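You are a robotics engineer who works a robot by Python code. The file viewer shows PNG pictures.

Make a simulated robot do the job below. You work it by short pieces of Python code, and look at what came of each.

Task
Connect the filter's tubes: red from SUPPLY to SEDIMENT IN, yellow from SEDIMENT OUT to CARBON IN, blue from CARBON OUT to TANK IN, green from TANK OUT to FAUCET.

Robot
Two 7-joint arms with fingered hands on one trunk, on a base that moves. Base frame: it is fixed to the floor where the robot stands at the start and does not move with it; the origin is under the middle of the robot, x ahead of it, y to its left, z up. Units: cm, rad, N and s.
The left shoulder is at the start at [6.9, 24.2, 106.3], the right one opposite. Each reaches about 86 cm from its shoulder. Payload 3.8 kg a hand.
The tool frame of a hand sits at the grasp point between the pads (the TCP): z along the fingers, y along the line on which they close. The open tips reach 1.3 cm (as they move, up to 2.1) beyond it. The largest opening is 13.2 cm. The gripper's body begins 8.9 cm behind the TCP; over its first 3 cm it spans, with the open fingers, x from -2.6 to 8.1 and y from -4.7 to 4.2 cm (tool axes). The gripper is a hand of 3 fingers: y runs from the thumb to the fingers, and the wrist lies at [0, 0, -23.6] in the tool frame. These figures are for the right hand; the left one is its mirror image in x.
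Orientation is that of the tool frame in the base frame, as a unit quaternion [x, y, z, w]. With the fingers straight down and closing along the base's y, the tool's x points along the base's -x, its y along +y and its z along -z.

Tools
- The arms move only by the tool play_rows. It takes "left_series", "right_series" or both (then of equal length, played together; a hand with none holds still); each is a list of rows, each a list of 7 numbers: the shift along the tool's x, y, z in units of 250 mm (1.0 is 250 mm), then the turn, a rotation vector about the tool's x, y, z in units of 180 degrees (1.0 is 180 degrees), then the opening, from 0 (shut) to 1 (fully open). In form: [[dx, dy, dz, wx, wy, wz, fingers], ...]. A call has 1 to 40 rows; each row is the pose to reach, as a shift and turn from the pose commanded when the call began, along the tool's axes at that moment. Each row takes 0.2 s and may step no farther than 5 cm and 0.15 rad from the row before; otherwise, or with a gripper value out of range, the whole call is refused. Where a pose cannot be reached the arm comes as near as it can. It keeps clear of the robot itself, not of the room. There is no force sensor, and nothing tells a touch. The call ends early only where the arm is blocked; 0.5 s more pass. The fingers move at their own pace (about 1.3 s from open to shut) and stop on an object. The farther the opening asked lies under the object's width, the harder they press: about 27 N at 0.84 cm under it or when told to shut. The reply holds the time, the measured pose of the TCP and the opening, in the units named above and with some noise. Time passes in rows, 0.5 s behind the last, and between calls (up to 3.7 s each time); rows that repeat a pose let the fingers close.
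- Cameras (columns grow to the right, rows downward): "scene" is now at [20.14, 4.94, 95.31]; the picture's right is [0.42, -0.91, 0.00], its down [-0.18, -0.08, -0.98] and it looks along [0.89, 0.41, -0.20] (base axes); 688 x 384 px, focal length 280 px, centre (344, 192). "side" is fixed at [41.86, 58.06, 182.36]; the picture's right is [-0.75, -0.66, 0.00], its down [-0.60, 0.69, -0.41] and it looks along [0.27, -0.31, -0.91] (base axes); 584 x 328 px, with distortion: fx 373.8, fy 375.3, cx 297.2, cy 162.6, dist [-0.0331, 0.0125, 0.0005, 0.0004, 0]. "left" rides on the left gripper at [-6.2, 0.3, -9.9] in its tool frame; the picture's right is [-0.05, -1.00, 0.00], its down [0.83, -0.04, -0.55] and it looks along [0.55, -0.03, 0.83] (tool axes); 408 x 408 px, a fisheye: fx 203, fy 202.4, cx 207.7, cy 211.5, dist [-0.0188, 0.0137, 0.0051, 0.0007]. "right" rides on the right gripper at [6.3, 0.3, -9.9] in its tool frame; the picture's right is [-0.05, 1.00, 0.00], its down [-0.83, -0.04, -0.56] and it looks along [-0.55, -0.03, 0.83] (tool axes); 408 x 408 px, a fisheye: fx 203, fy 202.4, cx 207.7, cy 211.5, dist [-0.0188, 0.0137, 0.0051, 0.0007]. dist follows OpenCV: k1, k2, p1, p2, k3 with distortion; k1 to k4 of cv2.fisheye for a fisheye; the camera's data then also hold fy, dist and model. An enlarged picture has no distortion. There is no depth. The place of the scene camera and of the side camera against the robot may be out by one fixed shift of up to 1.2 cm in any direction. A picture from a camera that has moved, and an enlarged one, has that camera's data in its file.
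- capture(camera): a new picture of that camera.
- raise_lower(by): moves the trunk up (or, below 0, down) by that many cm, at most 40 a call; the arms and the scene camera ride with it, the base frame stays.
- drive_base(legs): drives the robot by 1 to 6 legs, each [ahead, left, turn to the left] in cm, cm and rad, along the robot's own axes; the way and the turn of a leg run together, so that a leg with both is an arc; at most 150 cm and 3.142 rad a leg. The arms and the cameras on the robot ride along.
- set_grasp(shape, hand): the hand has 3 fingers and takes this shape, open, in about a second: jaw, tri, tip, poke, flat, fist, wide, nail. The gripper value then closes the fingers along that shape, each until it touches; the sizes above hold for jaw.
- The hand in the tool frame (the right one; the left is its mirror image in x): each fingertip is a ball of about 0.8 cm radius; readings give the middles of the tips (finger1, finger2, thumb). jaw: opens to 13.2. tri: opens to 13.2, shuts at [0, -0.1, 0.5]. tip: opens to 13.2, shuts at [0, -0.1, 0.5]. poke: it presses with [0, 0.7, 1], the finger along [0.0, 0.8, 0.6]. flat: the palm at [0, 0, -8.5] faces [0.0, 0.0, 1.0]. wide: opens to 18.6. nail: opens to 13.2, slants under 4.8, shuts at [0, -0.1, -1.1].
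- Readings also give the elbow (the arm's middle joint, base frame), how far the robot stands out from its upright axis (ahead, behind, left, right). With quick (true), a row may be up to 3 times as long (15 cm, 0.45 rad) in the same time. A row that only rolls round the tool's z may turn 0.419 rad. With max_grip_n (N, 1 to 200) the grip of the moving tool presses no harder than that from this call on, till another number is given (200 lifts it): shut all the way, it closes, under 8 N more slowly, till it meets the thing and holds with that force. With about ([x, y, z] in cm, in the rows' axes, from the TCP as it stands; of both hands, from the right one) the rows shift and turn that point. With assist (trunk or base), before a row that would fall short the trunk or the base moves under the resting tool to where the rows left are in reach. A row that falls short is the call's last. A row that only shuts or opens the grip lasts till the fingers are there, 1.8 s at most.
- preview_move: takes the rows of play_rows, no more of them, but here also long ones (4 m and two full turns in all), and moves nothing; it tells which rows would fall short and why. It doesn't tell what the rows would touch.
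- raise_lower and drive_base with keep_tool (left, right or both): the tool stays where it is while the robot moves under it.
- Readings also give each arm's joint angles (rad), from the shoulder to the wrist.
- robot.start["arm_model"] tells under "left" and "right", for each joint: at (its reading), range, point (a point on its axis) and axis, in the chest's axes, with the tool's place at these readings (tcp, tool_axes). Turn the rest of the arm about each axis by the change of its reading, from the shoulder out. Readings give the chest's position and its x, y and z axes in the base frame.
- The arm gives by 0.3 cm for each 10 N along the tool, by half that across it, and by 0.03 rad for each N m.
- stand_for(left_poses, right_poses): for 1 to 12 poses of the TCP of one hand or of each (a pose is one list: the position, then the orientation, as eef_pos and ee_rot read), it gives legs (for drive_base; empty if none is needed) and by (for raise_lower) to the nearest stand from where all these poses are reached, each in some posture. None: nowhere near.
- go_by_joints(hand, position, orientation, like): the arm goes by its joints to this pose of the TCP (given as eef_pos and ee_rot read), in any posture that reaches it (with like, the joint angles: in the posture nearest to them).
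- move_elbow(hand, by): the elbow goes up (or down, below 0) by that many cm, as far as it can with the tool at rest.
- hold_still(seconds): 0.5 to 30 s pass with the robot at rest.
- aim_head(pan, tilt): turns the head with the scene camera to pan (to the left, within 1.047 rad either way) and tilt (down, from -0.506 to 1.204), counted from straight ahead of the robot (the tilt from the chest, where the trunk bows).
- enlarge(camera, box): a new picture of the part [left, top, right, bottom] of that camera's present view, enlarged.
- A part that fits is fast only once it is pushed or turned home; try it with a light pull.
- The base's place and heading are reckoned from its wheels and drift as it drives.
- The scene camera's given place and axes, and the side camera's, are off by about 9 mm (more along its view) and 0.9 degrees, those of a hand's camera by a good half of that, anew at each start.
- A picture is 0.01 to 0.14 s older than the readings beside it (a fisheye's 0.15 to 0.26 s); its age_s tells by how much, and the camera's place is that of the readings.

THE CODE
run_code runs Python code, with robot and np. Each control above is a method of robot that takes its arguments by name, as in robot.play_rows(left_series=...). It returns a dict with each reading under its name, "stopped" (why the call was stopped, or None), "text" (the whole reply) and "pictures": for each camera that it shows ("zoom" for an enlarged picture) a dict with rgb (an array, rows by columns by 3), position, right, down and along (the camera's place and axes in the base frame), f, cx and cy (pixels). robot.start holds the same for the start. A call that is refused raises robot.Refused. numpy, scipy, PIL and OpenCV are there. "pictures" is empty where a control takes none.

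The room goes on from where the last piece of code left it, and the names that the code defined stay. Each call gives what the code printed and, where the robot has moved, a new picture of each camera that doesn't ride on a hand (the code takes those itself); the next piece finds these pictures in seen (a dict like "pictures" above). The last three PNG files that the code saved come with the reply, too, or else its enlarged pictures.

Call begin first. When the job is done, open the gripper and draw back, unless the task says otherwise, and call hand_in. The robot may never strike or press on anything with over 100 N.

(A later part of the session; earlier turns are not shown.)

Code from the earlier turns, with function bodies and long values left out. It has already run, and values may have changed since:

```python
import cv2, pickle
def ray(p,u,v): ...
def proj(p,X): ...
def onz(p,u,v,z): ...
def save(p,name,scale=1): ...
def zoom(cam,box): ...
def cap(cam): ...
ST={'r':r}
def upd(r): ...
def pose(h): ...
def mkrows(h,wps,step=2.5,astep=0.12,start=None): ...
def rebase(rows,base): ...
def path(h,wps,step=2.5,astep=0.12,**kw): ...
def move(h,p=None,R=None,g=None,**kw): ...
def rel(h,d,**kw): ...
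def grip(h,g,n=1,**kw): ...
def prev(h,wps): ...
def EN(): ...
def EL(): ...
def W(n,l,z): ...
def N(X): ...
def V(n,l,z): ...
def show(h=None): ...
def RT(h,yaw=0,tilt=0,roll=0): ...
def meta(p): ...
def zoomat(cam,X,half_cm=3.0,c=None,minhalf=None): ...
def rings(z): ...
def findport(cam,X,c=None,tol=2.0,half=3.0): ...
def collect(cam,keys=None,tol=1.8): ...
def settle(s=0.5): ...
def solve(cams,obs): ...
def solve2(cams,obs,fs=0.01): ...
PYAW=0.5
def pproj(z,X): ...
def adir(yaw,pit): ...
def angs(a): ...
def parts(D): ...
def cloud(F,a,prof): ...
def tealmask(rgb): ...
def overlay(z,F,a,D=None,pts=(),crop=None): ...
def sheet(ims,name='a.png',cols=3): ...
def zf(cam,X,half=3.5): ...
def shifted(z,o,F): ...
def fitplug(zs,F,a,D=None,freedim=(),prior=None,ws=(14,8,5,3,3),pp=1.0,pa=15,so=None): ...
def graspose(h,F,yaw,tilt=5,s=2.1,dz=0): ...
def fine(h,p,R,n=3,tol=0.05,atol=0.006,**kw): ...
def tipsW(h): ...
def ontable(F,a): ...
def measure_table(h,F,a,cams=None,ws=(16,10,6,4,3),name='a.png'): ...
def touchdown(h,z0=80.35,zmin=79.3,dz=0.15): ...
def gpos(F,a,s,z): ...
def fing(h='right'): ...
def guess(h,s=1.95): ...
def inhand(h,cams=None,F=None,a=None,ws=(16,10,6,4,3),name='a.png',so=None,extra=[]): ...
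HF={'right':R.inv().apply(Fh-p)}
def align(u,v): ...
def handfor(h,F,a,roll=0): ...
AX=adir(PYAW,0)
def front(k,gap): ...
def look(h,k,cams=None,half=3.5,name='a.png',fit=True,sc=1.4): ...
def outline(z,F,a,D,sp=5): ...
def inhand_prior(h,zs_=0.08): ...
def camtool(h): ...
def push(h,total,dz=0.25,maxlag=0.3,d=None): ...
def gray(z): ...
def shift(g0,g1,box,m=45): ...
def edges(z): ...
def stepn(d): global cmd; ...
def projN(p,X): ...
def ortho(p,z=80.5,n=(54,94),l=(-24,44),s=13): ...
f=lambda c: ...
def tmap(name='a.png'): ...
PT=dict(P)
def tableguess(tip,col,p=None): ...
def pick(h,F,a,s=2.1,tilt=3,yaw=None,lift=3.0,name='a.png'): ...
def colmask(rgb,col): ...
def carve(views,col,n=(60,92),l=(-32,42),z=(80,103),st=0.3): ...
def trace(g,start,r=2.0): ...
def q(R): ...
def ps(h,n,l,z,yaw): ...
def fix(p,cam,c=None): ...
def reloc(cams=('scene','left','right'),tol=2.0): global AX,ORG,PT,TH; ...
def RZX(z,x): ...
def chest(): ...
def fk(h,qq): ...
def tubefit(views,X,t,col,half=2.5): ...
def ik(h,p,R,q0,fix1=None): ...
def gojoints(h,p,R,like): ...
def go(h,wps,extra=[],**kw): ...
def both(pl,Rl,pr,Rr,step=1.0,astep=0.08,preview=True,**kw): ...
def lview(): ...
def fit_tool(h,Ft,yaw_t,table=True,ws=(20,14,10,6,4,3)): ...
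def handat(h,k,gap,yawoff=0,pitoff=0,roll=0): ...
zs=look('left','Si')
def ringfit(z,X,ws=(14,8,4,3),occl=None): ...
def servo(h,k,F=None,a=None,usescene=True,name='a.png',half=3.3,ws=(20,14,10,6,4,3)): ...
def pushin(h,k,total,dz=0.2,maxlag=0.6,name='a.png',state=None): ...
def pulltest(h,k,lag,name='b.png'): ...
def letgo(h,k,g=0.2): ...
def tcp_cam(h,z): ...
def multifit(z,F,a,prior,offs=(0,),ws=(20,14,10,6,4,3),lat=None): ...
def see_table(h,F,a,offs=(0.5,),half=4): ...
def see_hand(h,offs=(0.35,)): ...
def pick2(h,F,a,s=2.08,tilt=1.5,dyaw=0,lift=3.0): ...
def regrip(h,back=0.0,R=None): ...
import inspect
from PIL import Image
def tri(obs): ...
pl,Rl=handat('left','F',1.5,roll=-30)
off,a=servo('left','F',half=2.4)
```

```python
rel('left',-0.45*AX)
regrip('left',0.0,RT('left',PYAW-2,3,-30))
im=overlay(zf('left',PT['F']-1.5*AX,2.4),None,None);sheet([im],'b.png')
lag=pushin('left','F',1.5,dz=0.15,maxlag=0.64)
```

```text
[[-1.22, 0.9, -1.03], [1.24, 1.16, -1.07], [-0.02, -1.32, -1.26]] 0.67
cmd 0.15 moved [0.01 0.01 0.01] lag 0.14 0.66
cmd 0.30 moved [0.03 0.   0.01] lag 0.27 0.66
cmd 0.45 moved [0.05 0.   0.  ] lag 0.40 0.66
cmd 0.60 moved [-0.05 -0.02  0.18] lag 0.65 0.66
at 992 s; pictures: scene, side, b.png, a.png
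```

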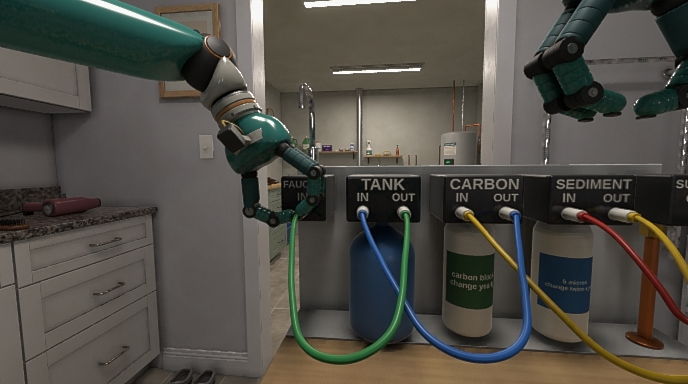

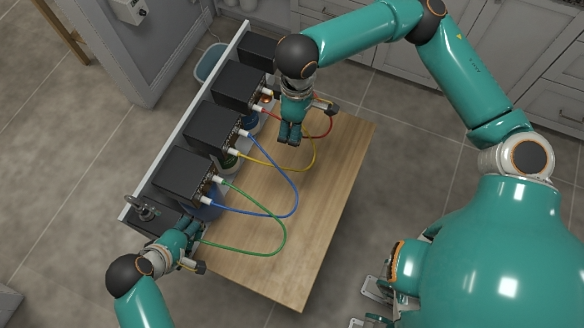

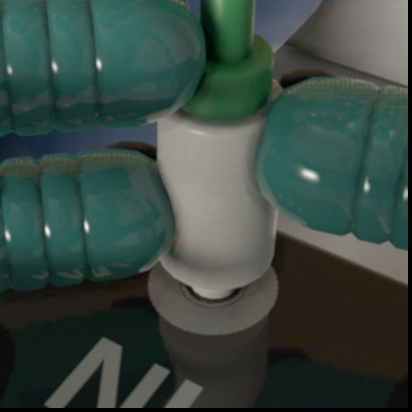

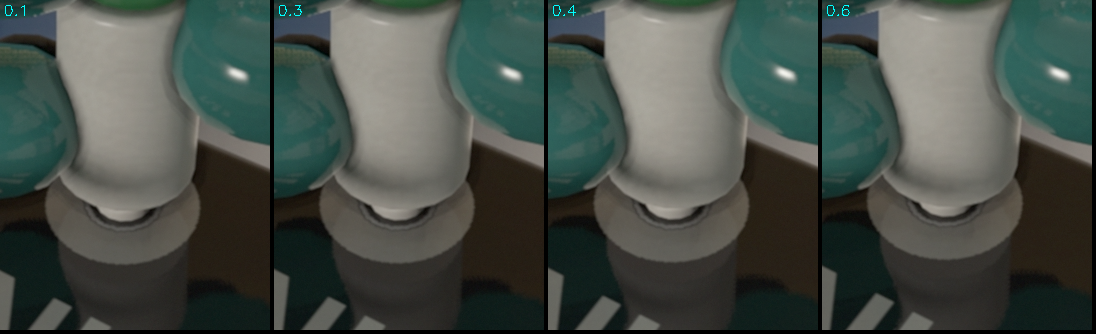

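```python
rel('left',-0.55*AX);settle(1.0);show('left')
off,a=servo('left','F',half=2.6,name='a.png')
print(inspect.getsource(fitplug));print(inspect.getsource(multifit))
zs=zf('side',PT['F']-2*AX,4);zr=zf('right',PT['F']-2*AX,4)
sheet([overlay(z_,None,None) for z_ in (zs,zr) if z_ is not None],'b.png',cols=2)
```

```text
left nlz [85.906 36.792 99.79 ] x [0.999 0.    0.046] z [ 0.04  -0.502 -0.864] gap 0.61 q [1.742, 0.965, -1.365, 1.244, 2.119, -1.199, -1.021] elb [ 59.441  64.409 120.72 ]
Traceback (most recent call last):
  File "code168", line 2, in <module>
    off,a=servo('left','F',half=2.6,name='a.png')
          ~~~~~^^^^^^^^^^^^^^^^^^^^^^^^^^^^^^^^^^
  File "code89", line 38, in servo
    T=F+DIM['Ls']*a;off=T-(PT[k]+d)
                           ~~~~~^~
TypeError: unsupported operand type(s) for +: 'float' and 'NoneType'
at 994 s; pictures: scene, side, 2144_zoom.png
```

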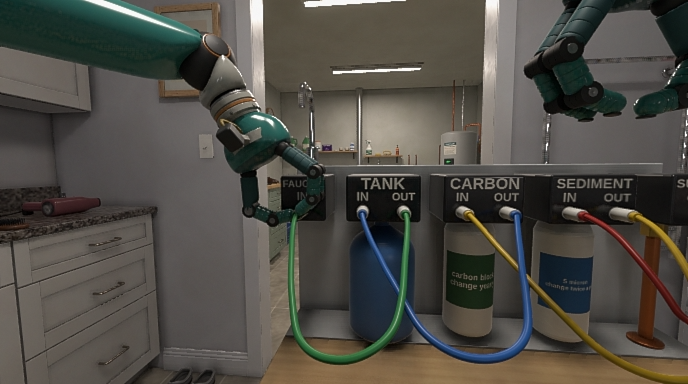

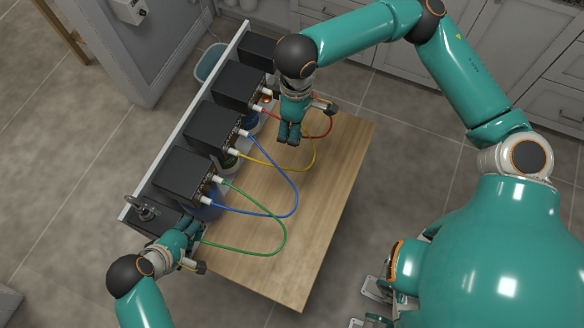

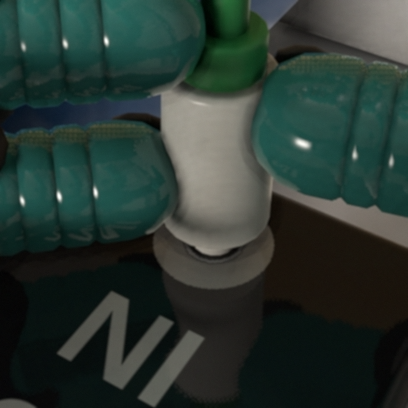

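```python
zl=zf('left',PT['F']-1.6*AX,2.3);zs=zf('scene',PT['F']-2*AX,2.2)
Fi=PT['F']-0.6*AX
sheet([cv2.resize(i_,None,fx=1.4,fy=1.4) for i_ in [overlay(zl,Fi,AX,pts=[PT['F']]),overlay(zl,None,None),overlay(zs,Fi,AX,pts=[PT['F']]),overlay(zs,None,None)]],'a.png',cols=2)
```

```text
at 994 s; pictures: a.png
```

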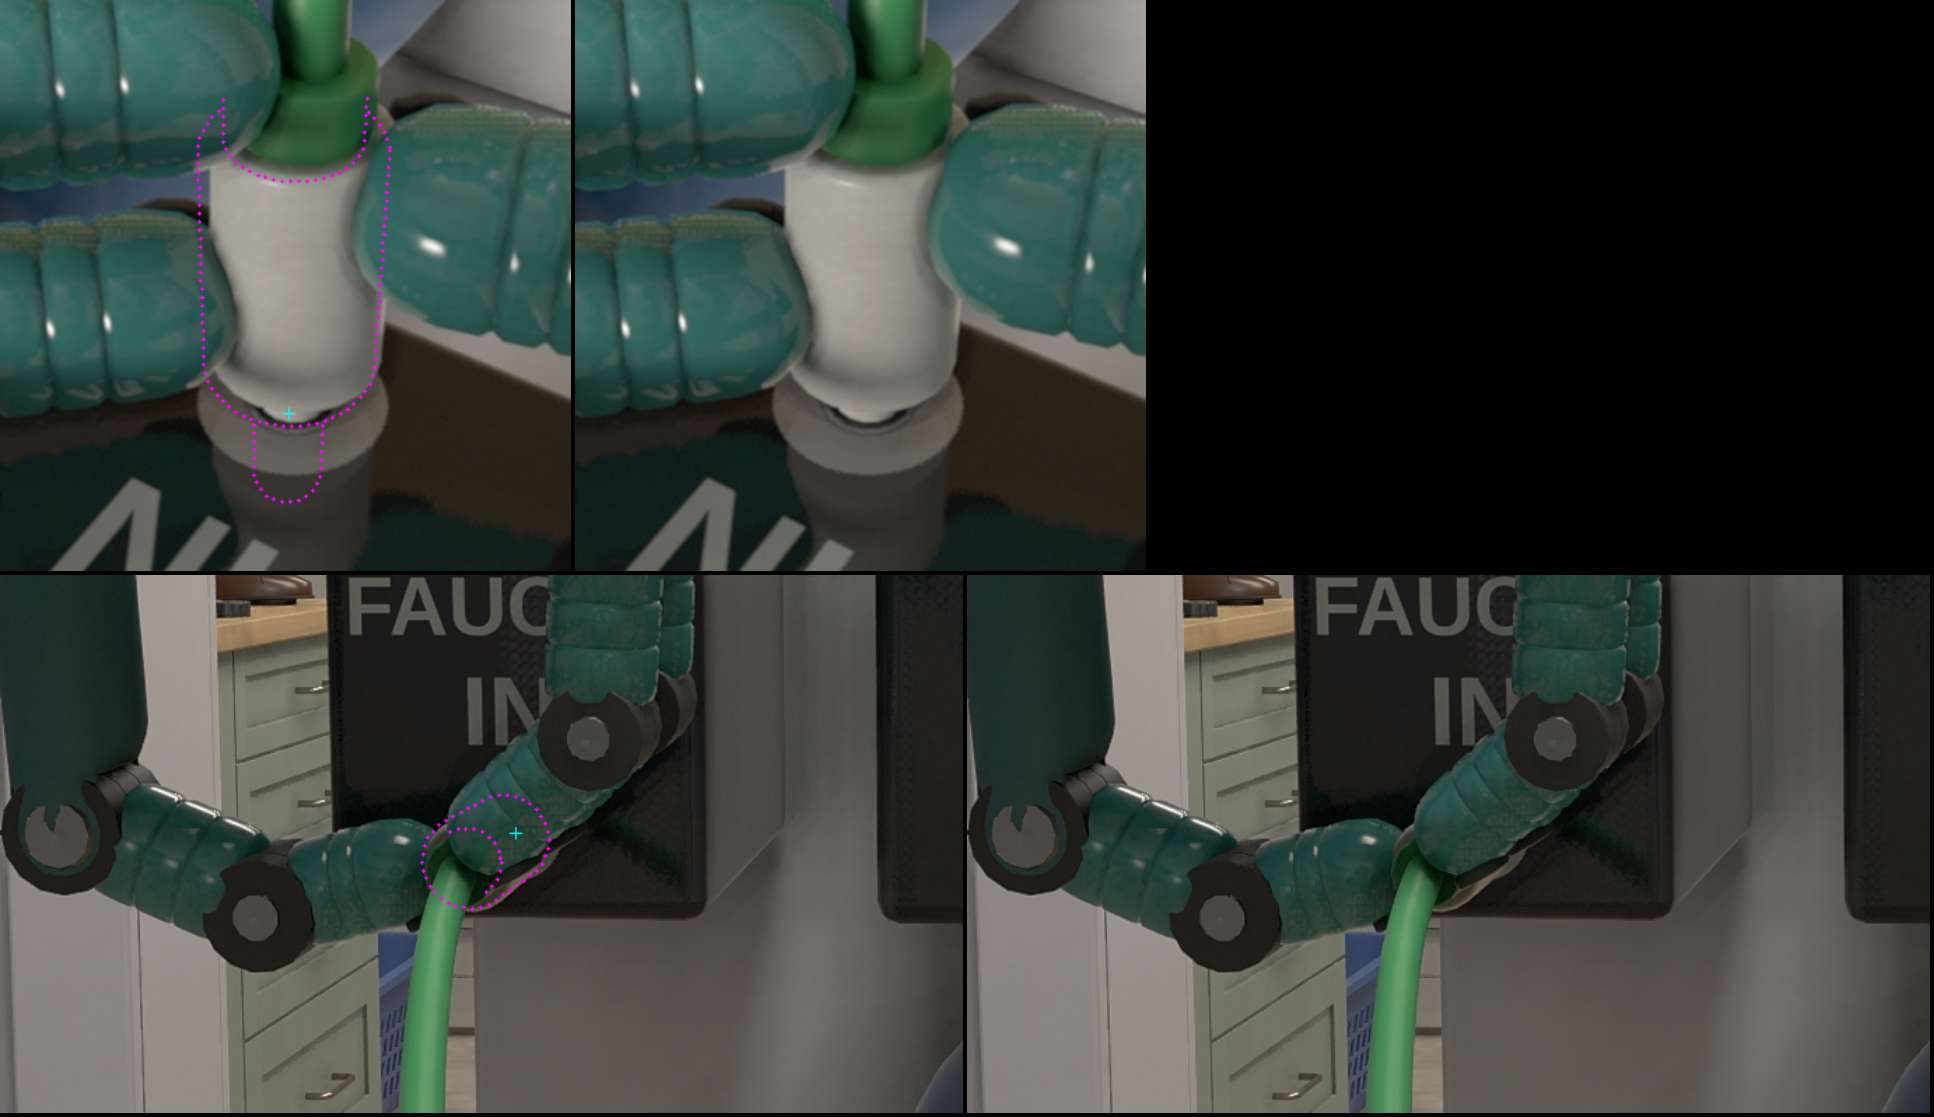

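```python
def wiggle(h,k,pre=0.55,amp=0.12,cycles=2,adv=0.1,name='a.png'):
    p0,R=pose(h);ey=R.apply([0,1,0]);ez=R.apply([0,0,1]);ims=[]
    c=fix(cap(h),h);u=proj(c,p0+R.apply(HF[h]));B=[u[0]-34,u[1]-40,u[0]+34,u[1]+28]
    rel(h,pre*AX,step=0.2);cmd=pre;cur=np.zeros(3)
    for cyc in range(cycles):
        for d in (-ez,ey,ez,-ey,0*ey):
            rel(h,amp*d-cur);cur=amp*d
            mv=pose(h)[0]-p0;lag=cmd-mv@AX
            print('cmd %.2f'%cmd,np.round(R.inv().apply(cur),2),'moved',np.round(R.inv().apply(mv),2),'lag %.2f'%lag,ST['r'][h+'_finger_gap'])
            im=overlay(zoom(h,B),None,None)[40:370,70:340].copy();ims.append(im)
        if cyc<cycles-1: rel(h,adv*AX);cmd+=adv
    sheet(ims,name,cols=5);return lag
regrip('left',0.05,None)
lag=wiggle('left','F')
```

```text
[[-1.23, 0.96, -1.1], [1.22, 1.24, -1.12], [0.0, -1.29, -1.2]] 0.7
cmd 0.55 [-0.    0.   -0.12] moved [ 0.14  0.02 -0.  ] lag 0.41 0.64
cmd 0.55 [ 0.    0.12 -0.  ] moved [0.14 0.05 0.  ] lag 0.41 0.64
cmd 0.55 [ 0.   -0.    0.12] moved [0.16 0.03 0.04] lag 0.39 0.68
cmd 0.55 [-0.   -0.12  0.  ] moved [0.17 0.01 0.04] lag 0.38 0.68
cmd 0.55 [0. 0. 0.] moved [0.17 0.02 0.03] lag 0.38 0.68
cmd 0.65 [-0.    0.   -0.12] moved [ 0.18 -0.   -0.  ] lag 0.47 0.66
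cmd 0.65 [ 0.    0.12 -0.  ] moved [ 0.26 -0.03  0.03] lag 0.38 0.66
cmd 0.65 [ 0.   -0.    0.12] moved [ 0.28 -0.04  0.06] lag 0.37 0.67
cmd 0.65 [-0.   -0.12  0.  ] moved [ 0.29 -0.05  0.05] lag 0.36 0.67
cmd 0.65 [0. 0. 0.] moved [ 0.29 -0.05  0.05] lag 0.36 0.67
at 1004 s; pictures: scene, side, a.png
```

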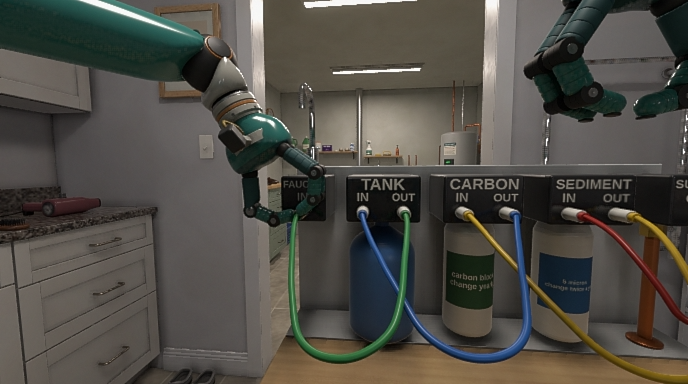

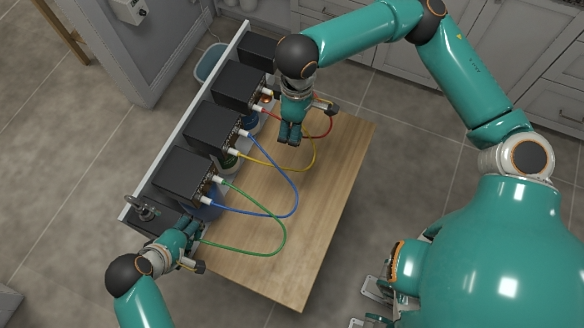

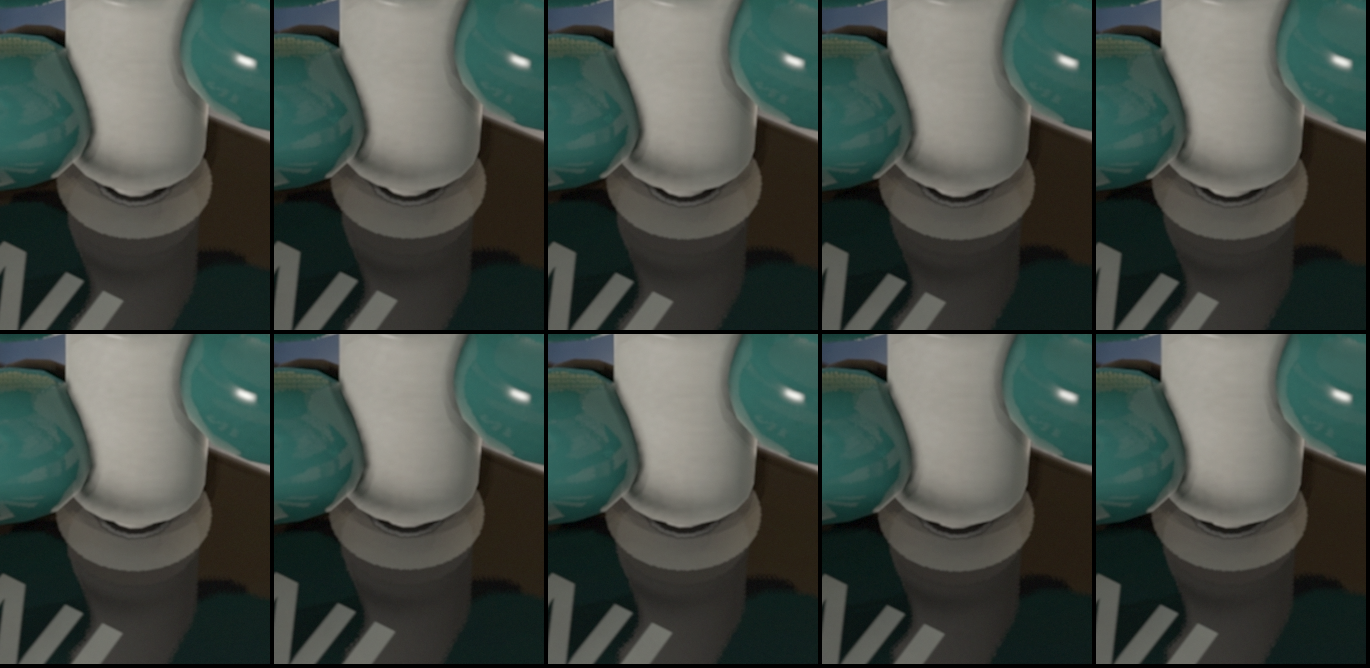

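```python
l2=pushin('left','F',0.9,dz=0.12,maxlag=0.36);lag+=l2;print(lag)
```

```text
cmd 0.12 moved [0.   0.01 0.02] lag 0.12 0.67
cmd 0.24 moved [0.02 0.   0.03] lag 0.22 0.67
cmd 0.36 moved [ 0.07 -0.04 -0.08] lag 0.29 0.67
cmd 0.48 moved [ 0.1  -0.04 -0.08] lag 0.38 0.67
0.7379586359139791
at 1006 s; pictures: scene, side, a.png
```

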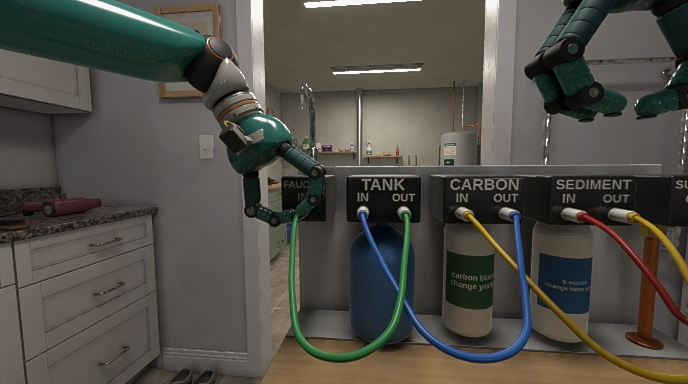

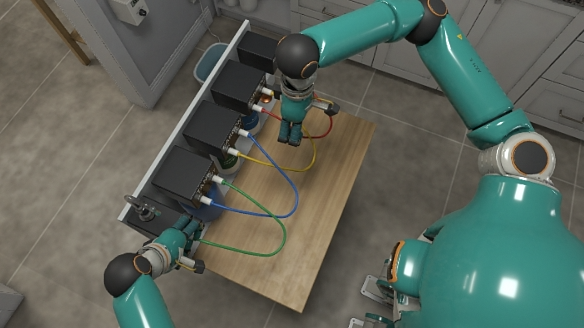

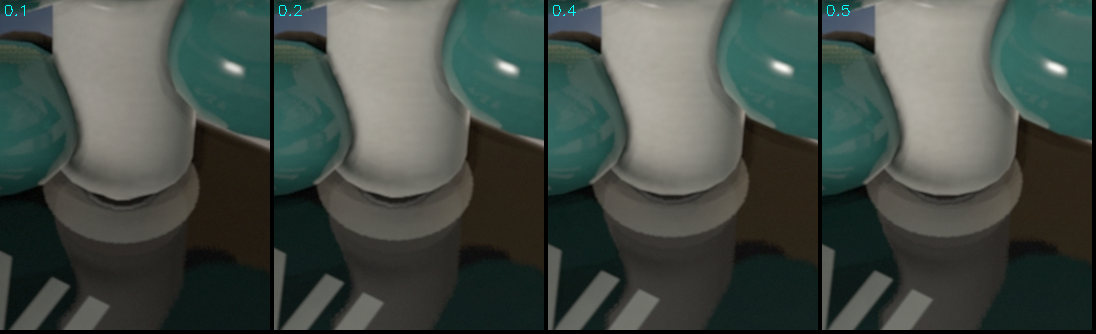

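```python
l2=wiggle('left','F',pre=0.01,amp=0.12,cycles=1);lag+=l2;print(lag);show('left');fing('left')
```

```text
cmd 0.01 [-0.    0.   -0.12] moved [ 0.01 -0.   -0.01] lag -0.00 0.67
cmd 0.01 [ 0.    0.12 -0.  ] moved [ 0.1  -0.03  0.01] lag -0.09 0.67
cmd 0.01 [ 0.   -0.    0.12] moved [ 0.18  0.16 -0.2 ] lag -0.15 0.67
cmd 0.01 [-0.   -0.12  0.  ] moved [ 0.2   0.14 -0.19] lag -0.18 0.67
cmd 0.01 [0. 0. 0.] moved [ 0.21  0.14 -0.18] lag -0.19 0.67
0.548844945099074
left nlz [86.507 36.732 99.9  ] x [ 0.999 -0.004  0.047] z [ 0.039 -0.502 -0.864] gap 0.67 q [1.737, 0.93, -1.372, 1.182, 2.129, -1.213, -1.054] elb [ 59.954  63.662 120.74 ]
[[-1.23, 0.96, -1.1], [1.22, 1.24, -1.12], [0.0, -1.29, -1.2]] 0.67
at 1008 s; pictures: scene, side, a.png
```

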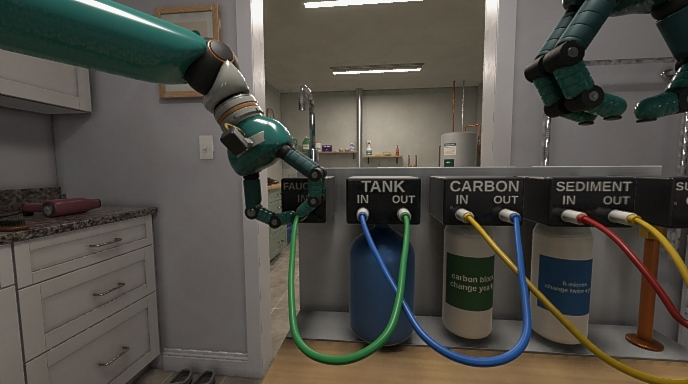

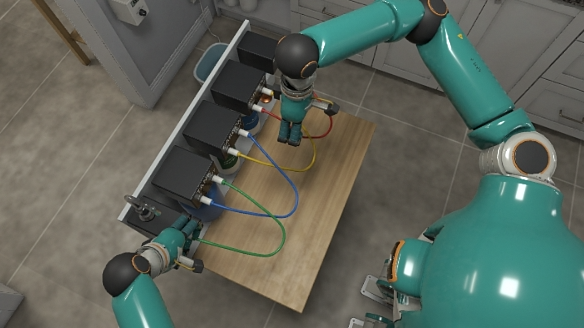

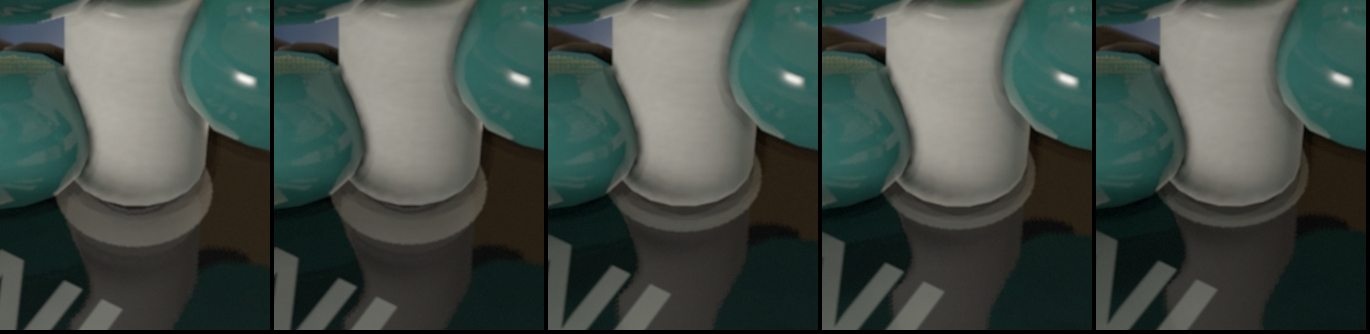

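```python
rel('left',-0.5*AX)
regrip('left',0.3,RT('left',PYAW-3,4,-30))
im=overlay(zf('left',PT['F']-1.5*AX,2.4),None,None);sheet([im],'b.png')
lag=pushin('left','F',1.05,dz=0.15,maxlag=0.62)
```

```text
[[-1.19, 1.01, -1.11], [1.16, 1.11, -1.22], [-0.02, -1.34, -1.25]] 0.65
cmd 0.15 moved [ 0.01 -0.03 -0.02] lag 0.14 0.64
cmd 0.30 moved [ 0.02 -0.04 -0.03] lag 0.28 0.62
cmd 0.45 moved [ 0.12 -0.01 -0.13] lag 0.33 0.62
cmd 0.60 moved [ 0.15 -0.01 -0.13] lag 0.45 0.62
cmd 0.75 moved [0.24 0.08 0.04] lag 0.51 0.62
cmd 0.90 moved [0.26 0.07 0.03] lag 0.64 0.62
at 1018 s; pictures: scene, side, b.png, a.png
```

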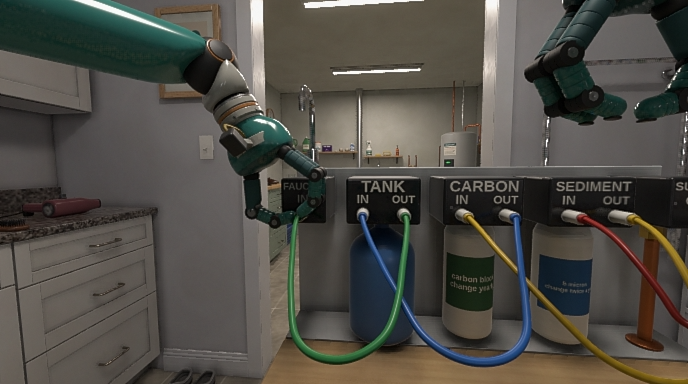

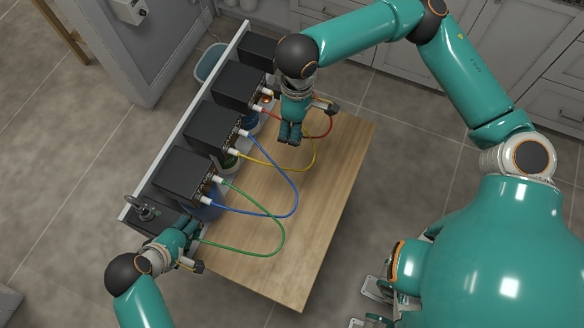

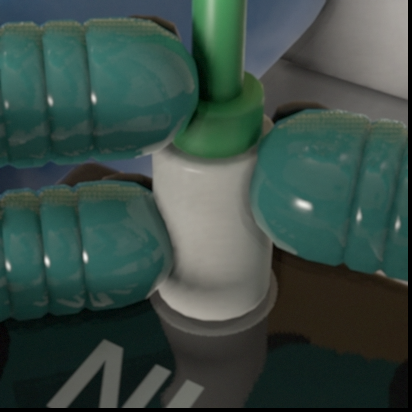

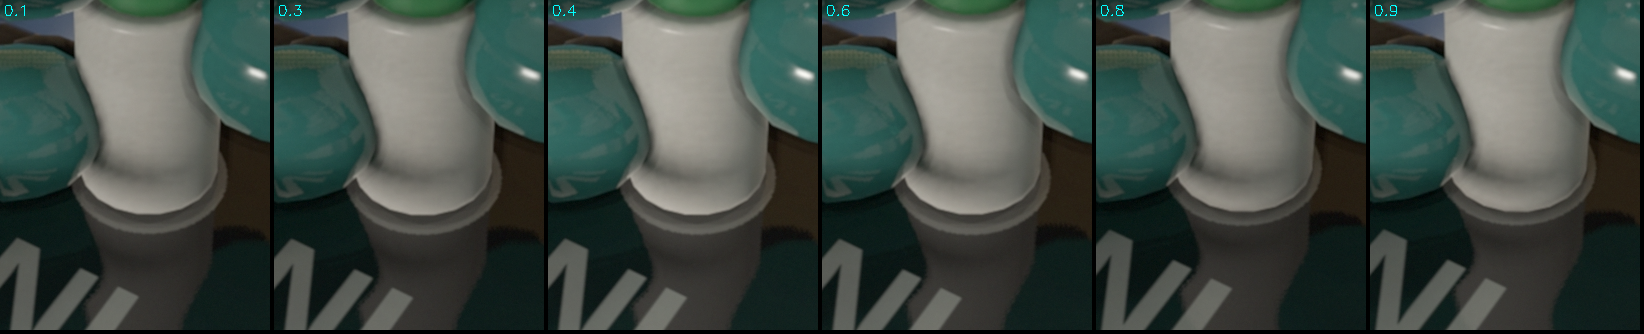

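```python
l2=wiggle('left','F',pre=0.01,amp=0.1,cycles=1);lag+=l2
ims=pulltest('left','F',lag)
sheet(ims,'b.png',cols=4)
```

```text
cmd 0.01 [-0.   0.  -0.1] moved [ 0.    0.01 -0.03] lag 0.01 0.65
cmd 0.01 [-0.   0.1 -0. ] moved [ 0.01  0.01 -0.04] lag 0.01 0.65
cmd 0.01 [ 0.  -0.   0.1] moved [ 0.01  0.01 -0.03] lag -0.00 0.63
cmd 0.01 [ 0.  -0.1  0. ] moved [ 0.02  0.   -0.03] lag -0.01 0.63
cmd 0.01 [0. 0. 0.] moved [ 0.02  0.   -0.03] lag -0.01 0.63
pull 0.17 moved 0.01
pull 0.34 moved 0.04
pull 0.51 moved 0.06
at 1025 s; pictures: scene, side, a.png, b.png
```

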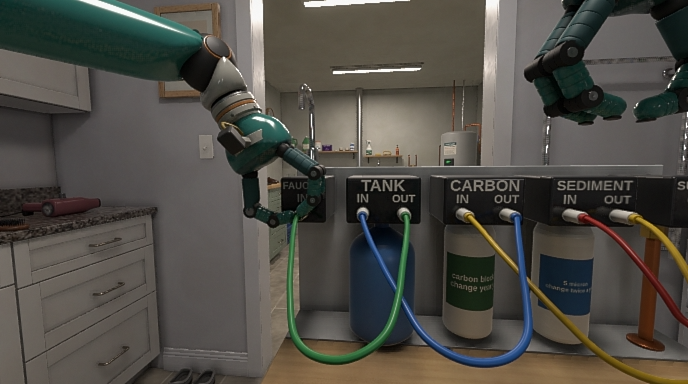

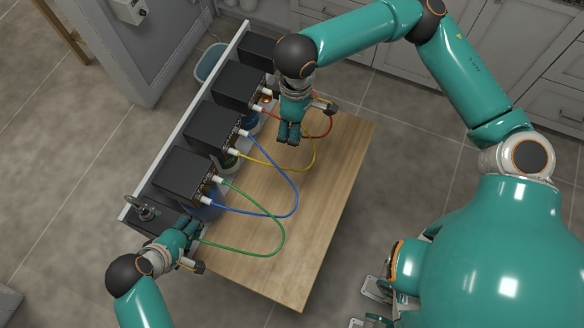

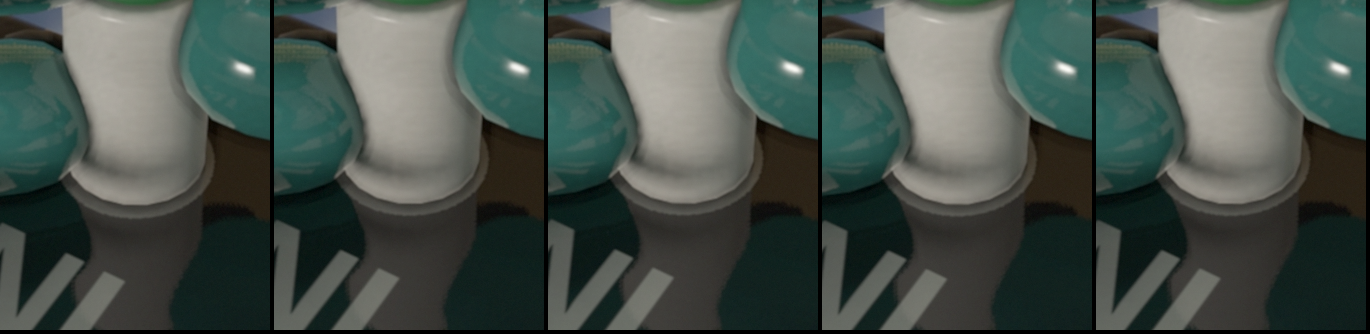

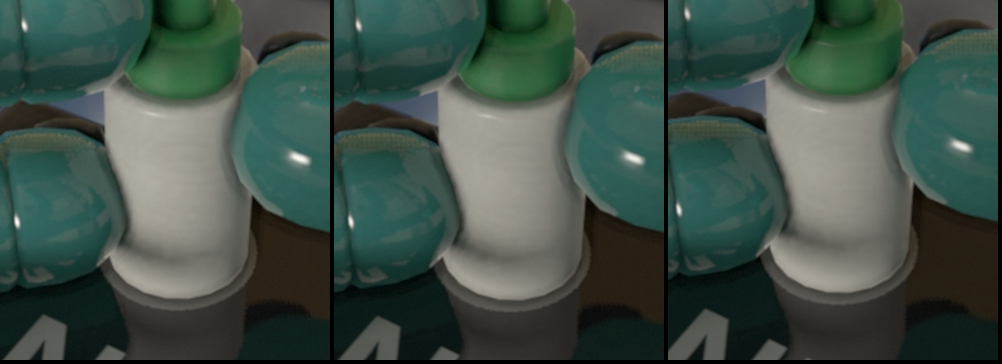

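```python
ims=letgo('left','F',0.2)
go('left',[(W(76,38,108),RT('left',0,0))],step=1.2,astep=0.06);settle(0.5)
def inspect_port(h,k):
    go(h,[(PT[k]+V(-7.5,0,6.0),RT(h,PYAW,0),0.5)],step=1.5);settle(0.6)
    im=overlay(zf(h,PT[k]-1.2*AX,2.4),None,None).copy();cv2.putText(im,k,(5,22),0,0.8,(0,255,255),2);return im
go('right',[(W(74,-6,110),RT('right',5,0))],step=2.0)
I={k:inspect_port('left',k) for k in ['F','Ti','To','Ci']}
go('left',[(W(74,44,110),RT('left',0,0))],step=2.0)
I.update({k:inspect_port('right',k) for k in ['Co','Si','So','Su']})
sheet(list(I.values()),'a.png',cols=4);show()
```

```text
left nlz [ 73.989  43.783 109.91 ] x [ 1.    -0.001  0.004] z [ 0.004 -0.001 -1.   ] gap 6.61 q [2.094, 1.152, -1.489, 1.677, 1.977, -1.609, -0.609] elb [ 54.555  66.649 130.91 ]
right nlz [ 81.295 -13.297 106.59 ] x [-1.    -0.007 -0.002] z [ 0.002 -0.002 -1.   ] gap 6.63 q [1.721, 1.286, -1.185, 1.25, 1.707, -1.766, -1.204] elb [ 53.298 -21.204 124.11 ]
at 1055 s; pictures: scene, side, a.png
```

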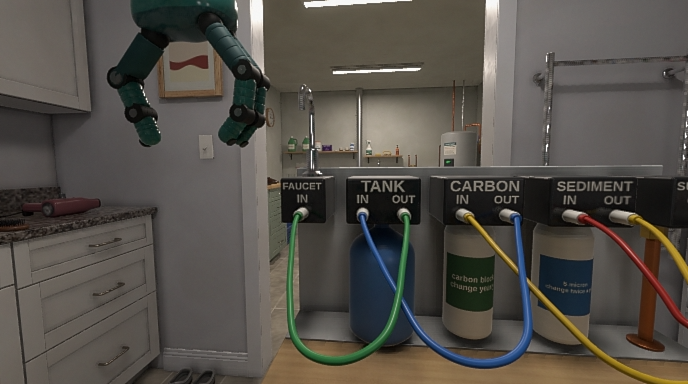

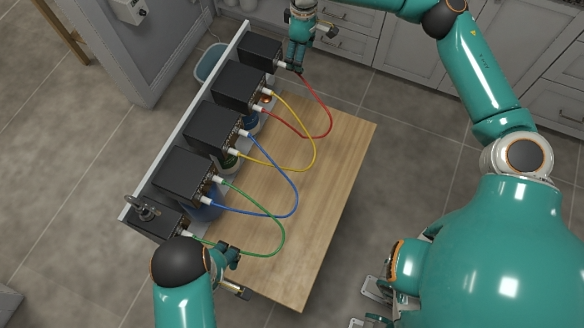

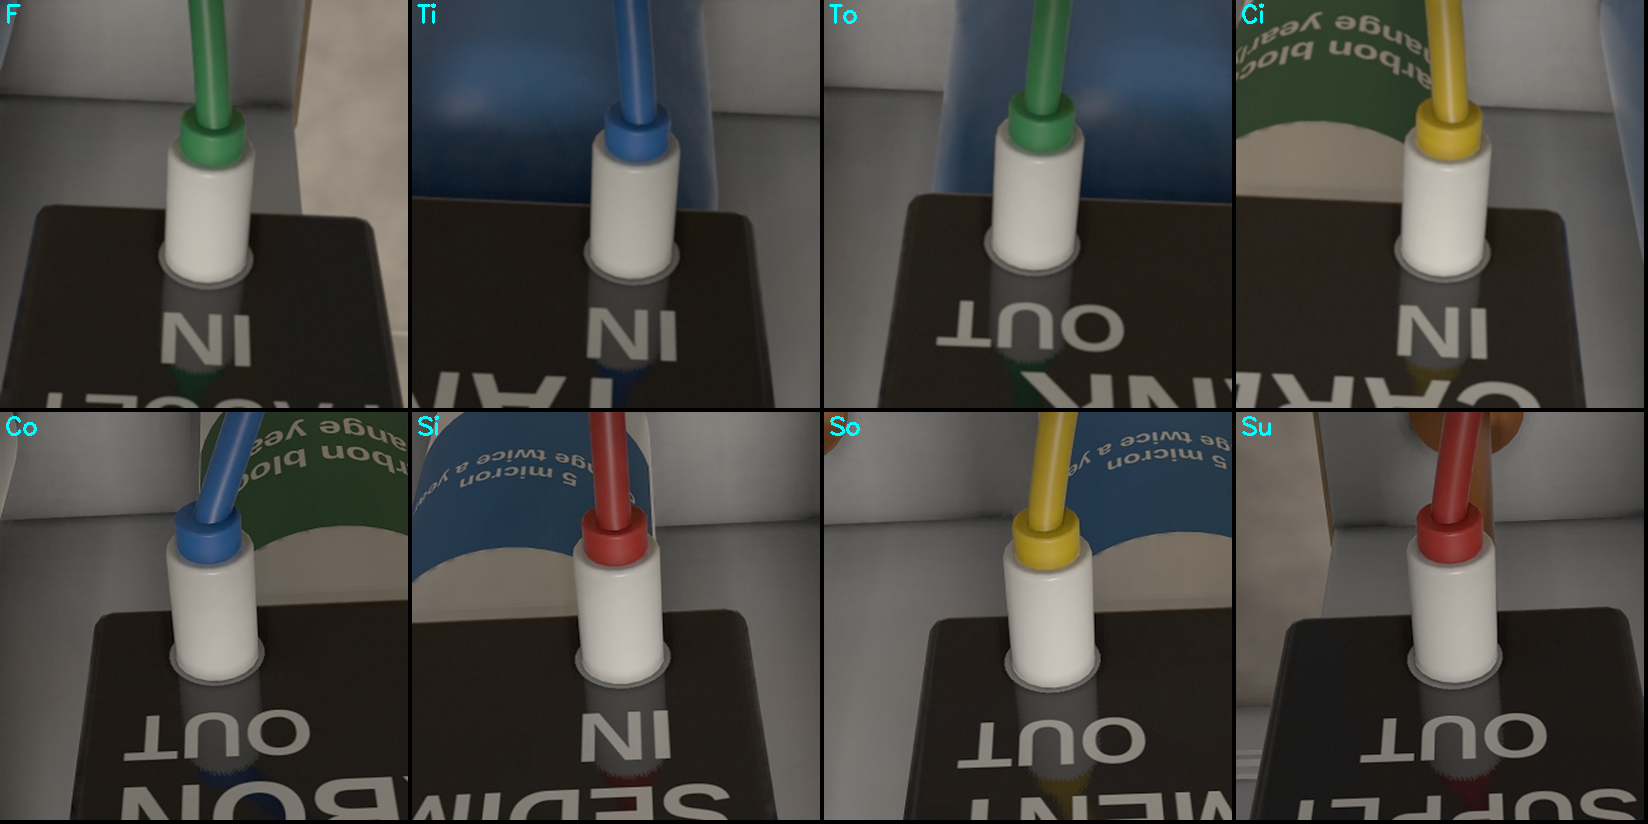

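```python
go('right',[(W(72,-10,114),RT('right',5,0),1.0)],step=1.2)
go('left',[(W(71,48,114),RT('left',0,0),1.0)],step=0.8)
r=upd(robot.drive_base(legs=[[-18,-8,0]]));print(r['stopped']);settle(3)
robot.aim_head(pan=-0.08,tilt=0.3);settle(1.0);show()
Image.fromarray(np.asarray(zf('scene',W(84,11,97),20)['rgb'])).resize((1376,768)).save('a.png')
Image.fromarray(np.asarray(zf('side',W(76,-3,96),14)['rgb'])).resize((1168,656)).save('b.png')
```

```text
None
left nlz [ 53.201  40.252 113.98 ] x [1.    0.001 0.   ] z [ 0.  0. -1.] gap 13.23 q [2.136, 1.297, -1.442, 1.74, 2.028, -1.717, -0.654] elb [ 33.217  61.887 132.17 ]
right nlz [ 54.46 -18.07 113.77] x [-0.996 -0.086  0.004] z [-0.004  0.002 -1.   ] gap 13.16 q [1.806, 1.484, -1.103, 1.623, 1.873, -1.892, -1.028] elb [ 29.838 -32.132 127.06 ]
at 1067 s; pictures: scene, side, a.png, b.png
```

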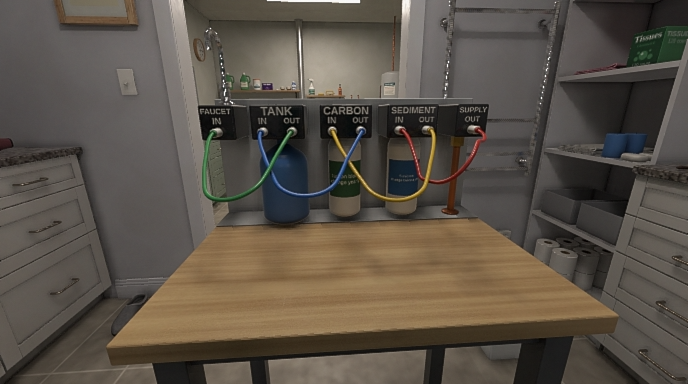

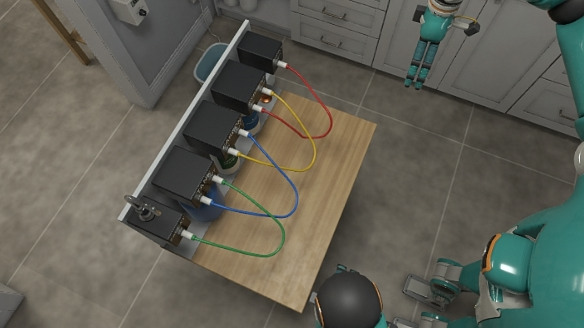

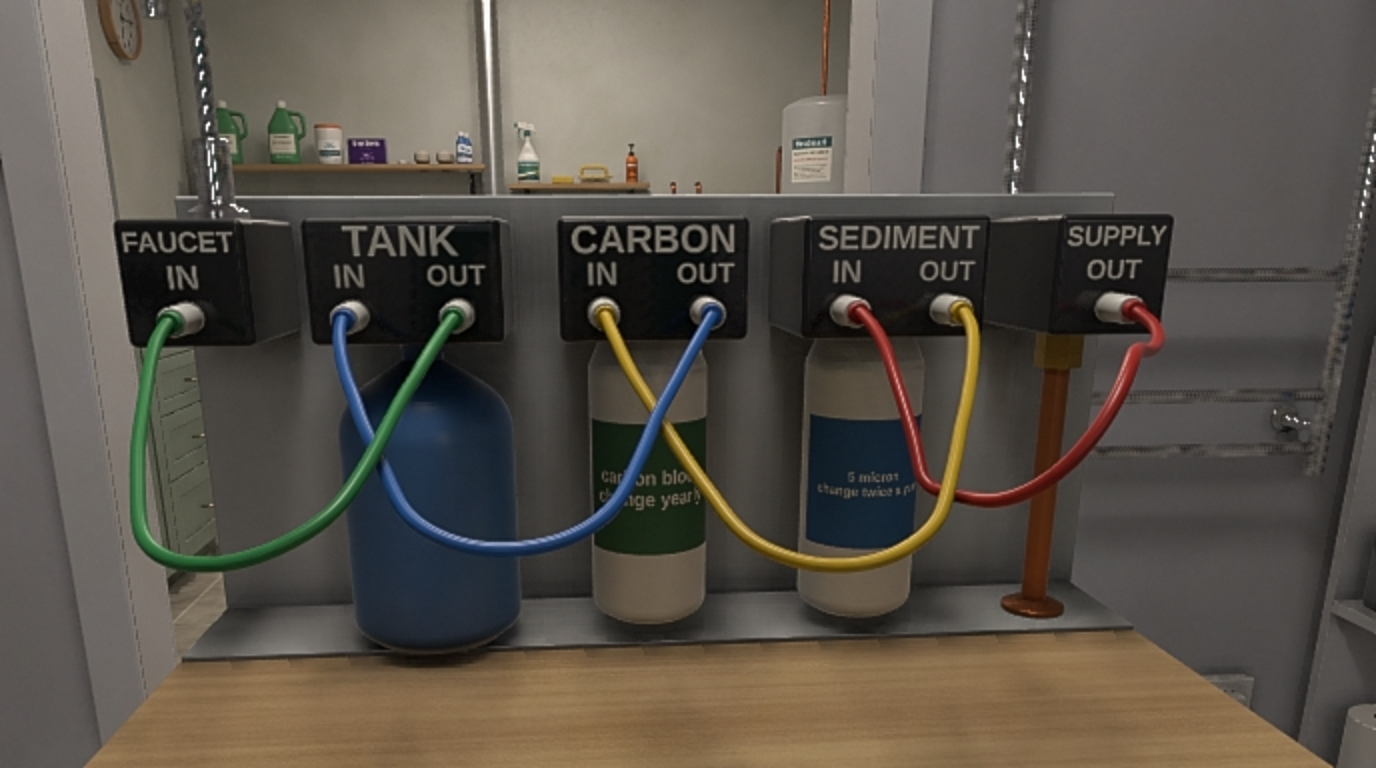

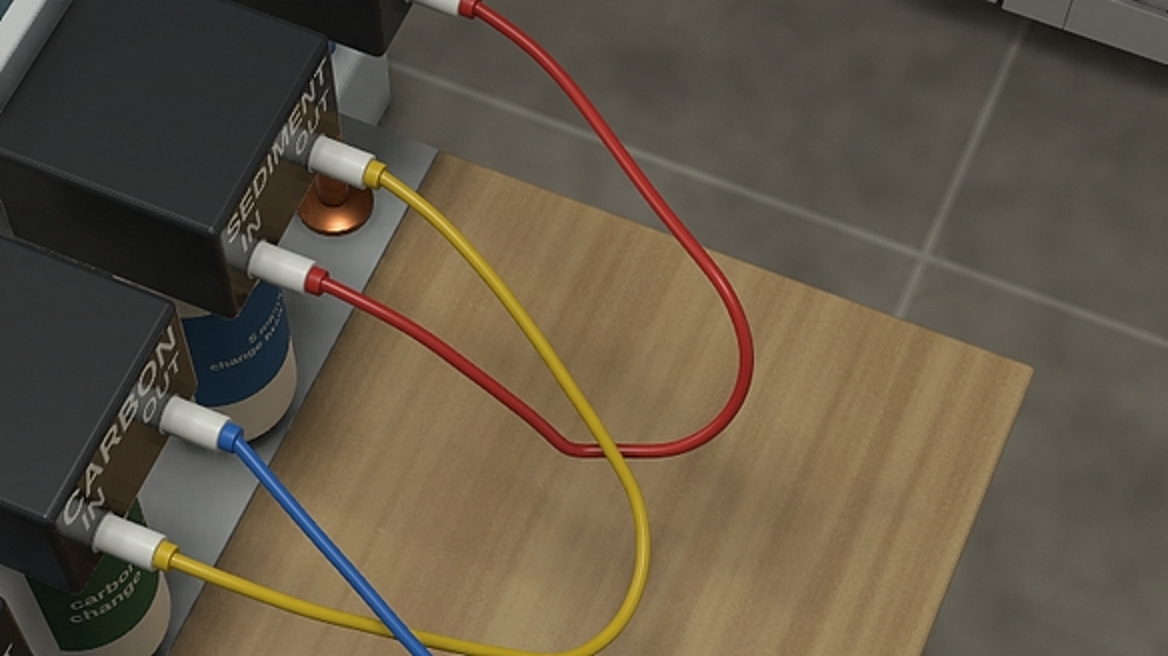

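Request:
hand_in()

```text
Handed in.
```

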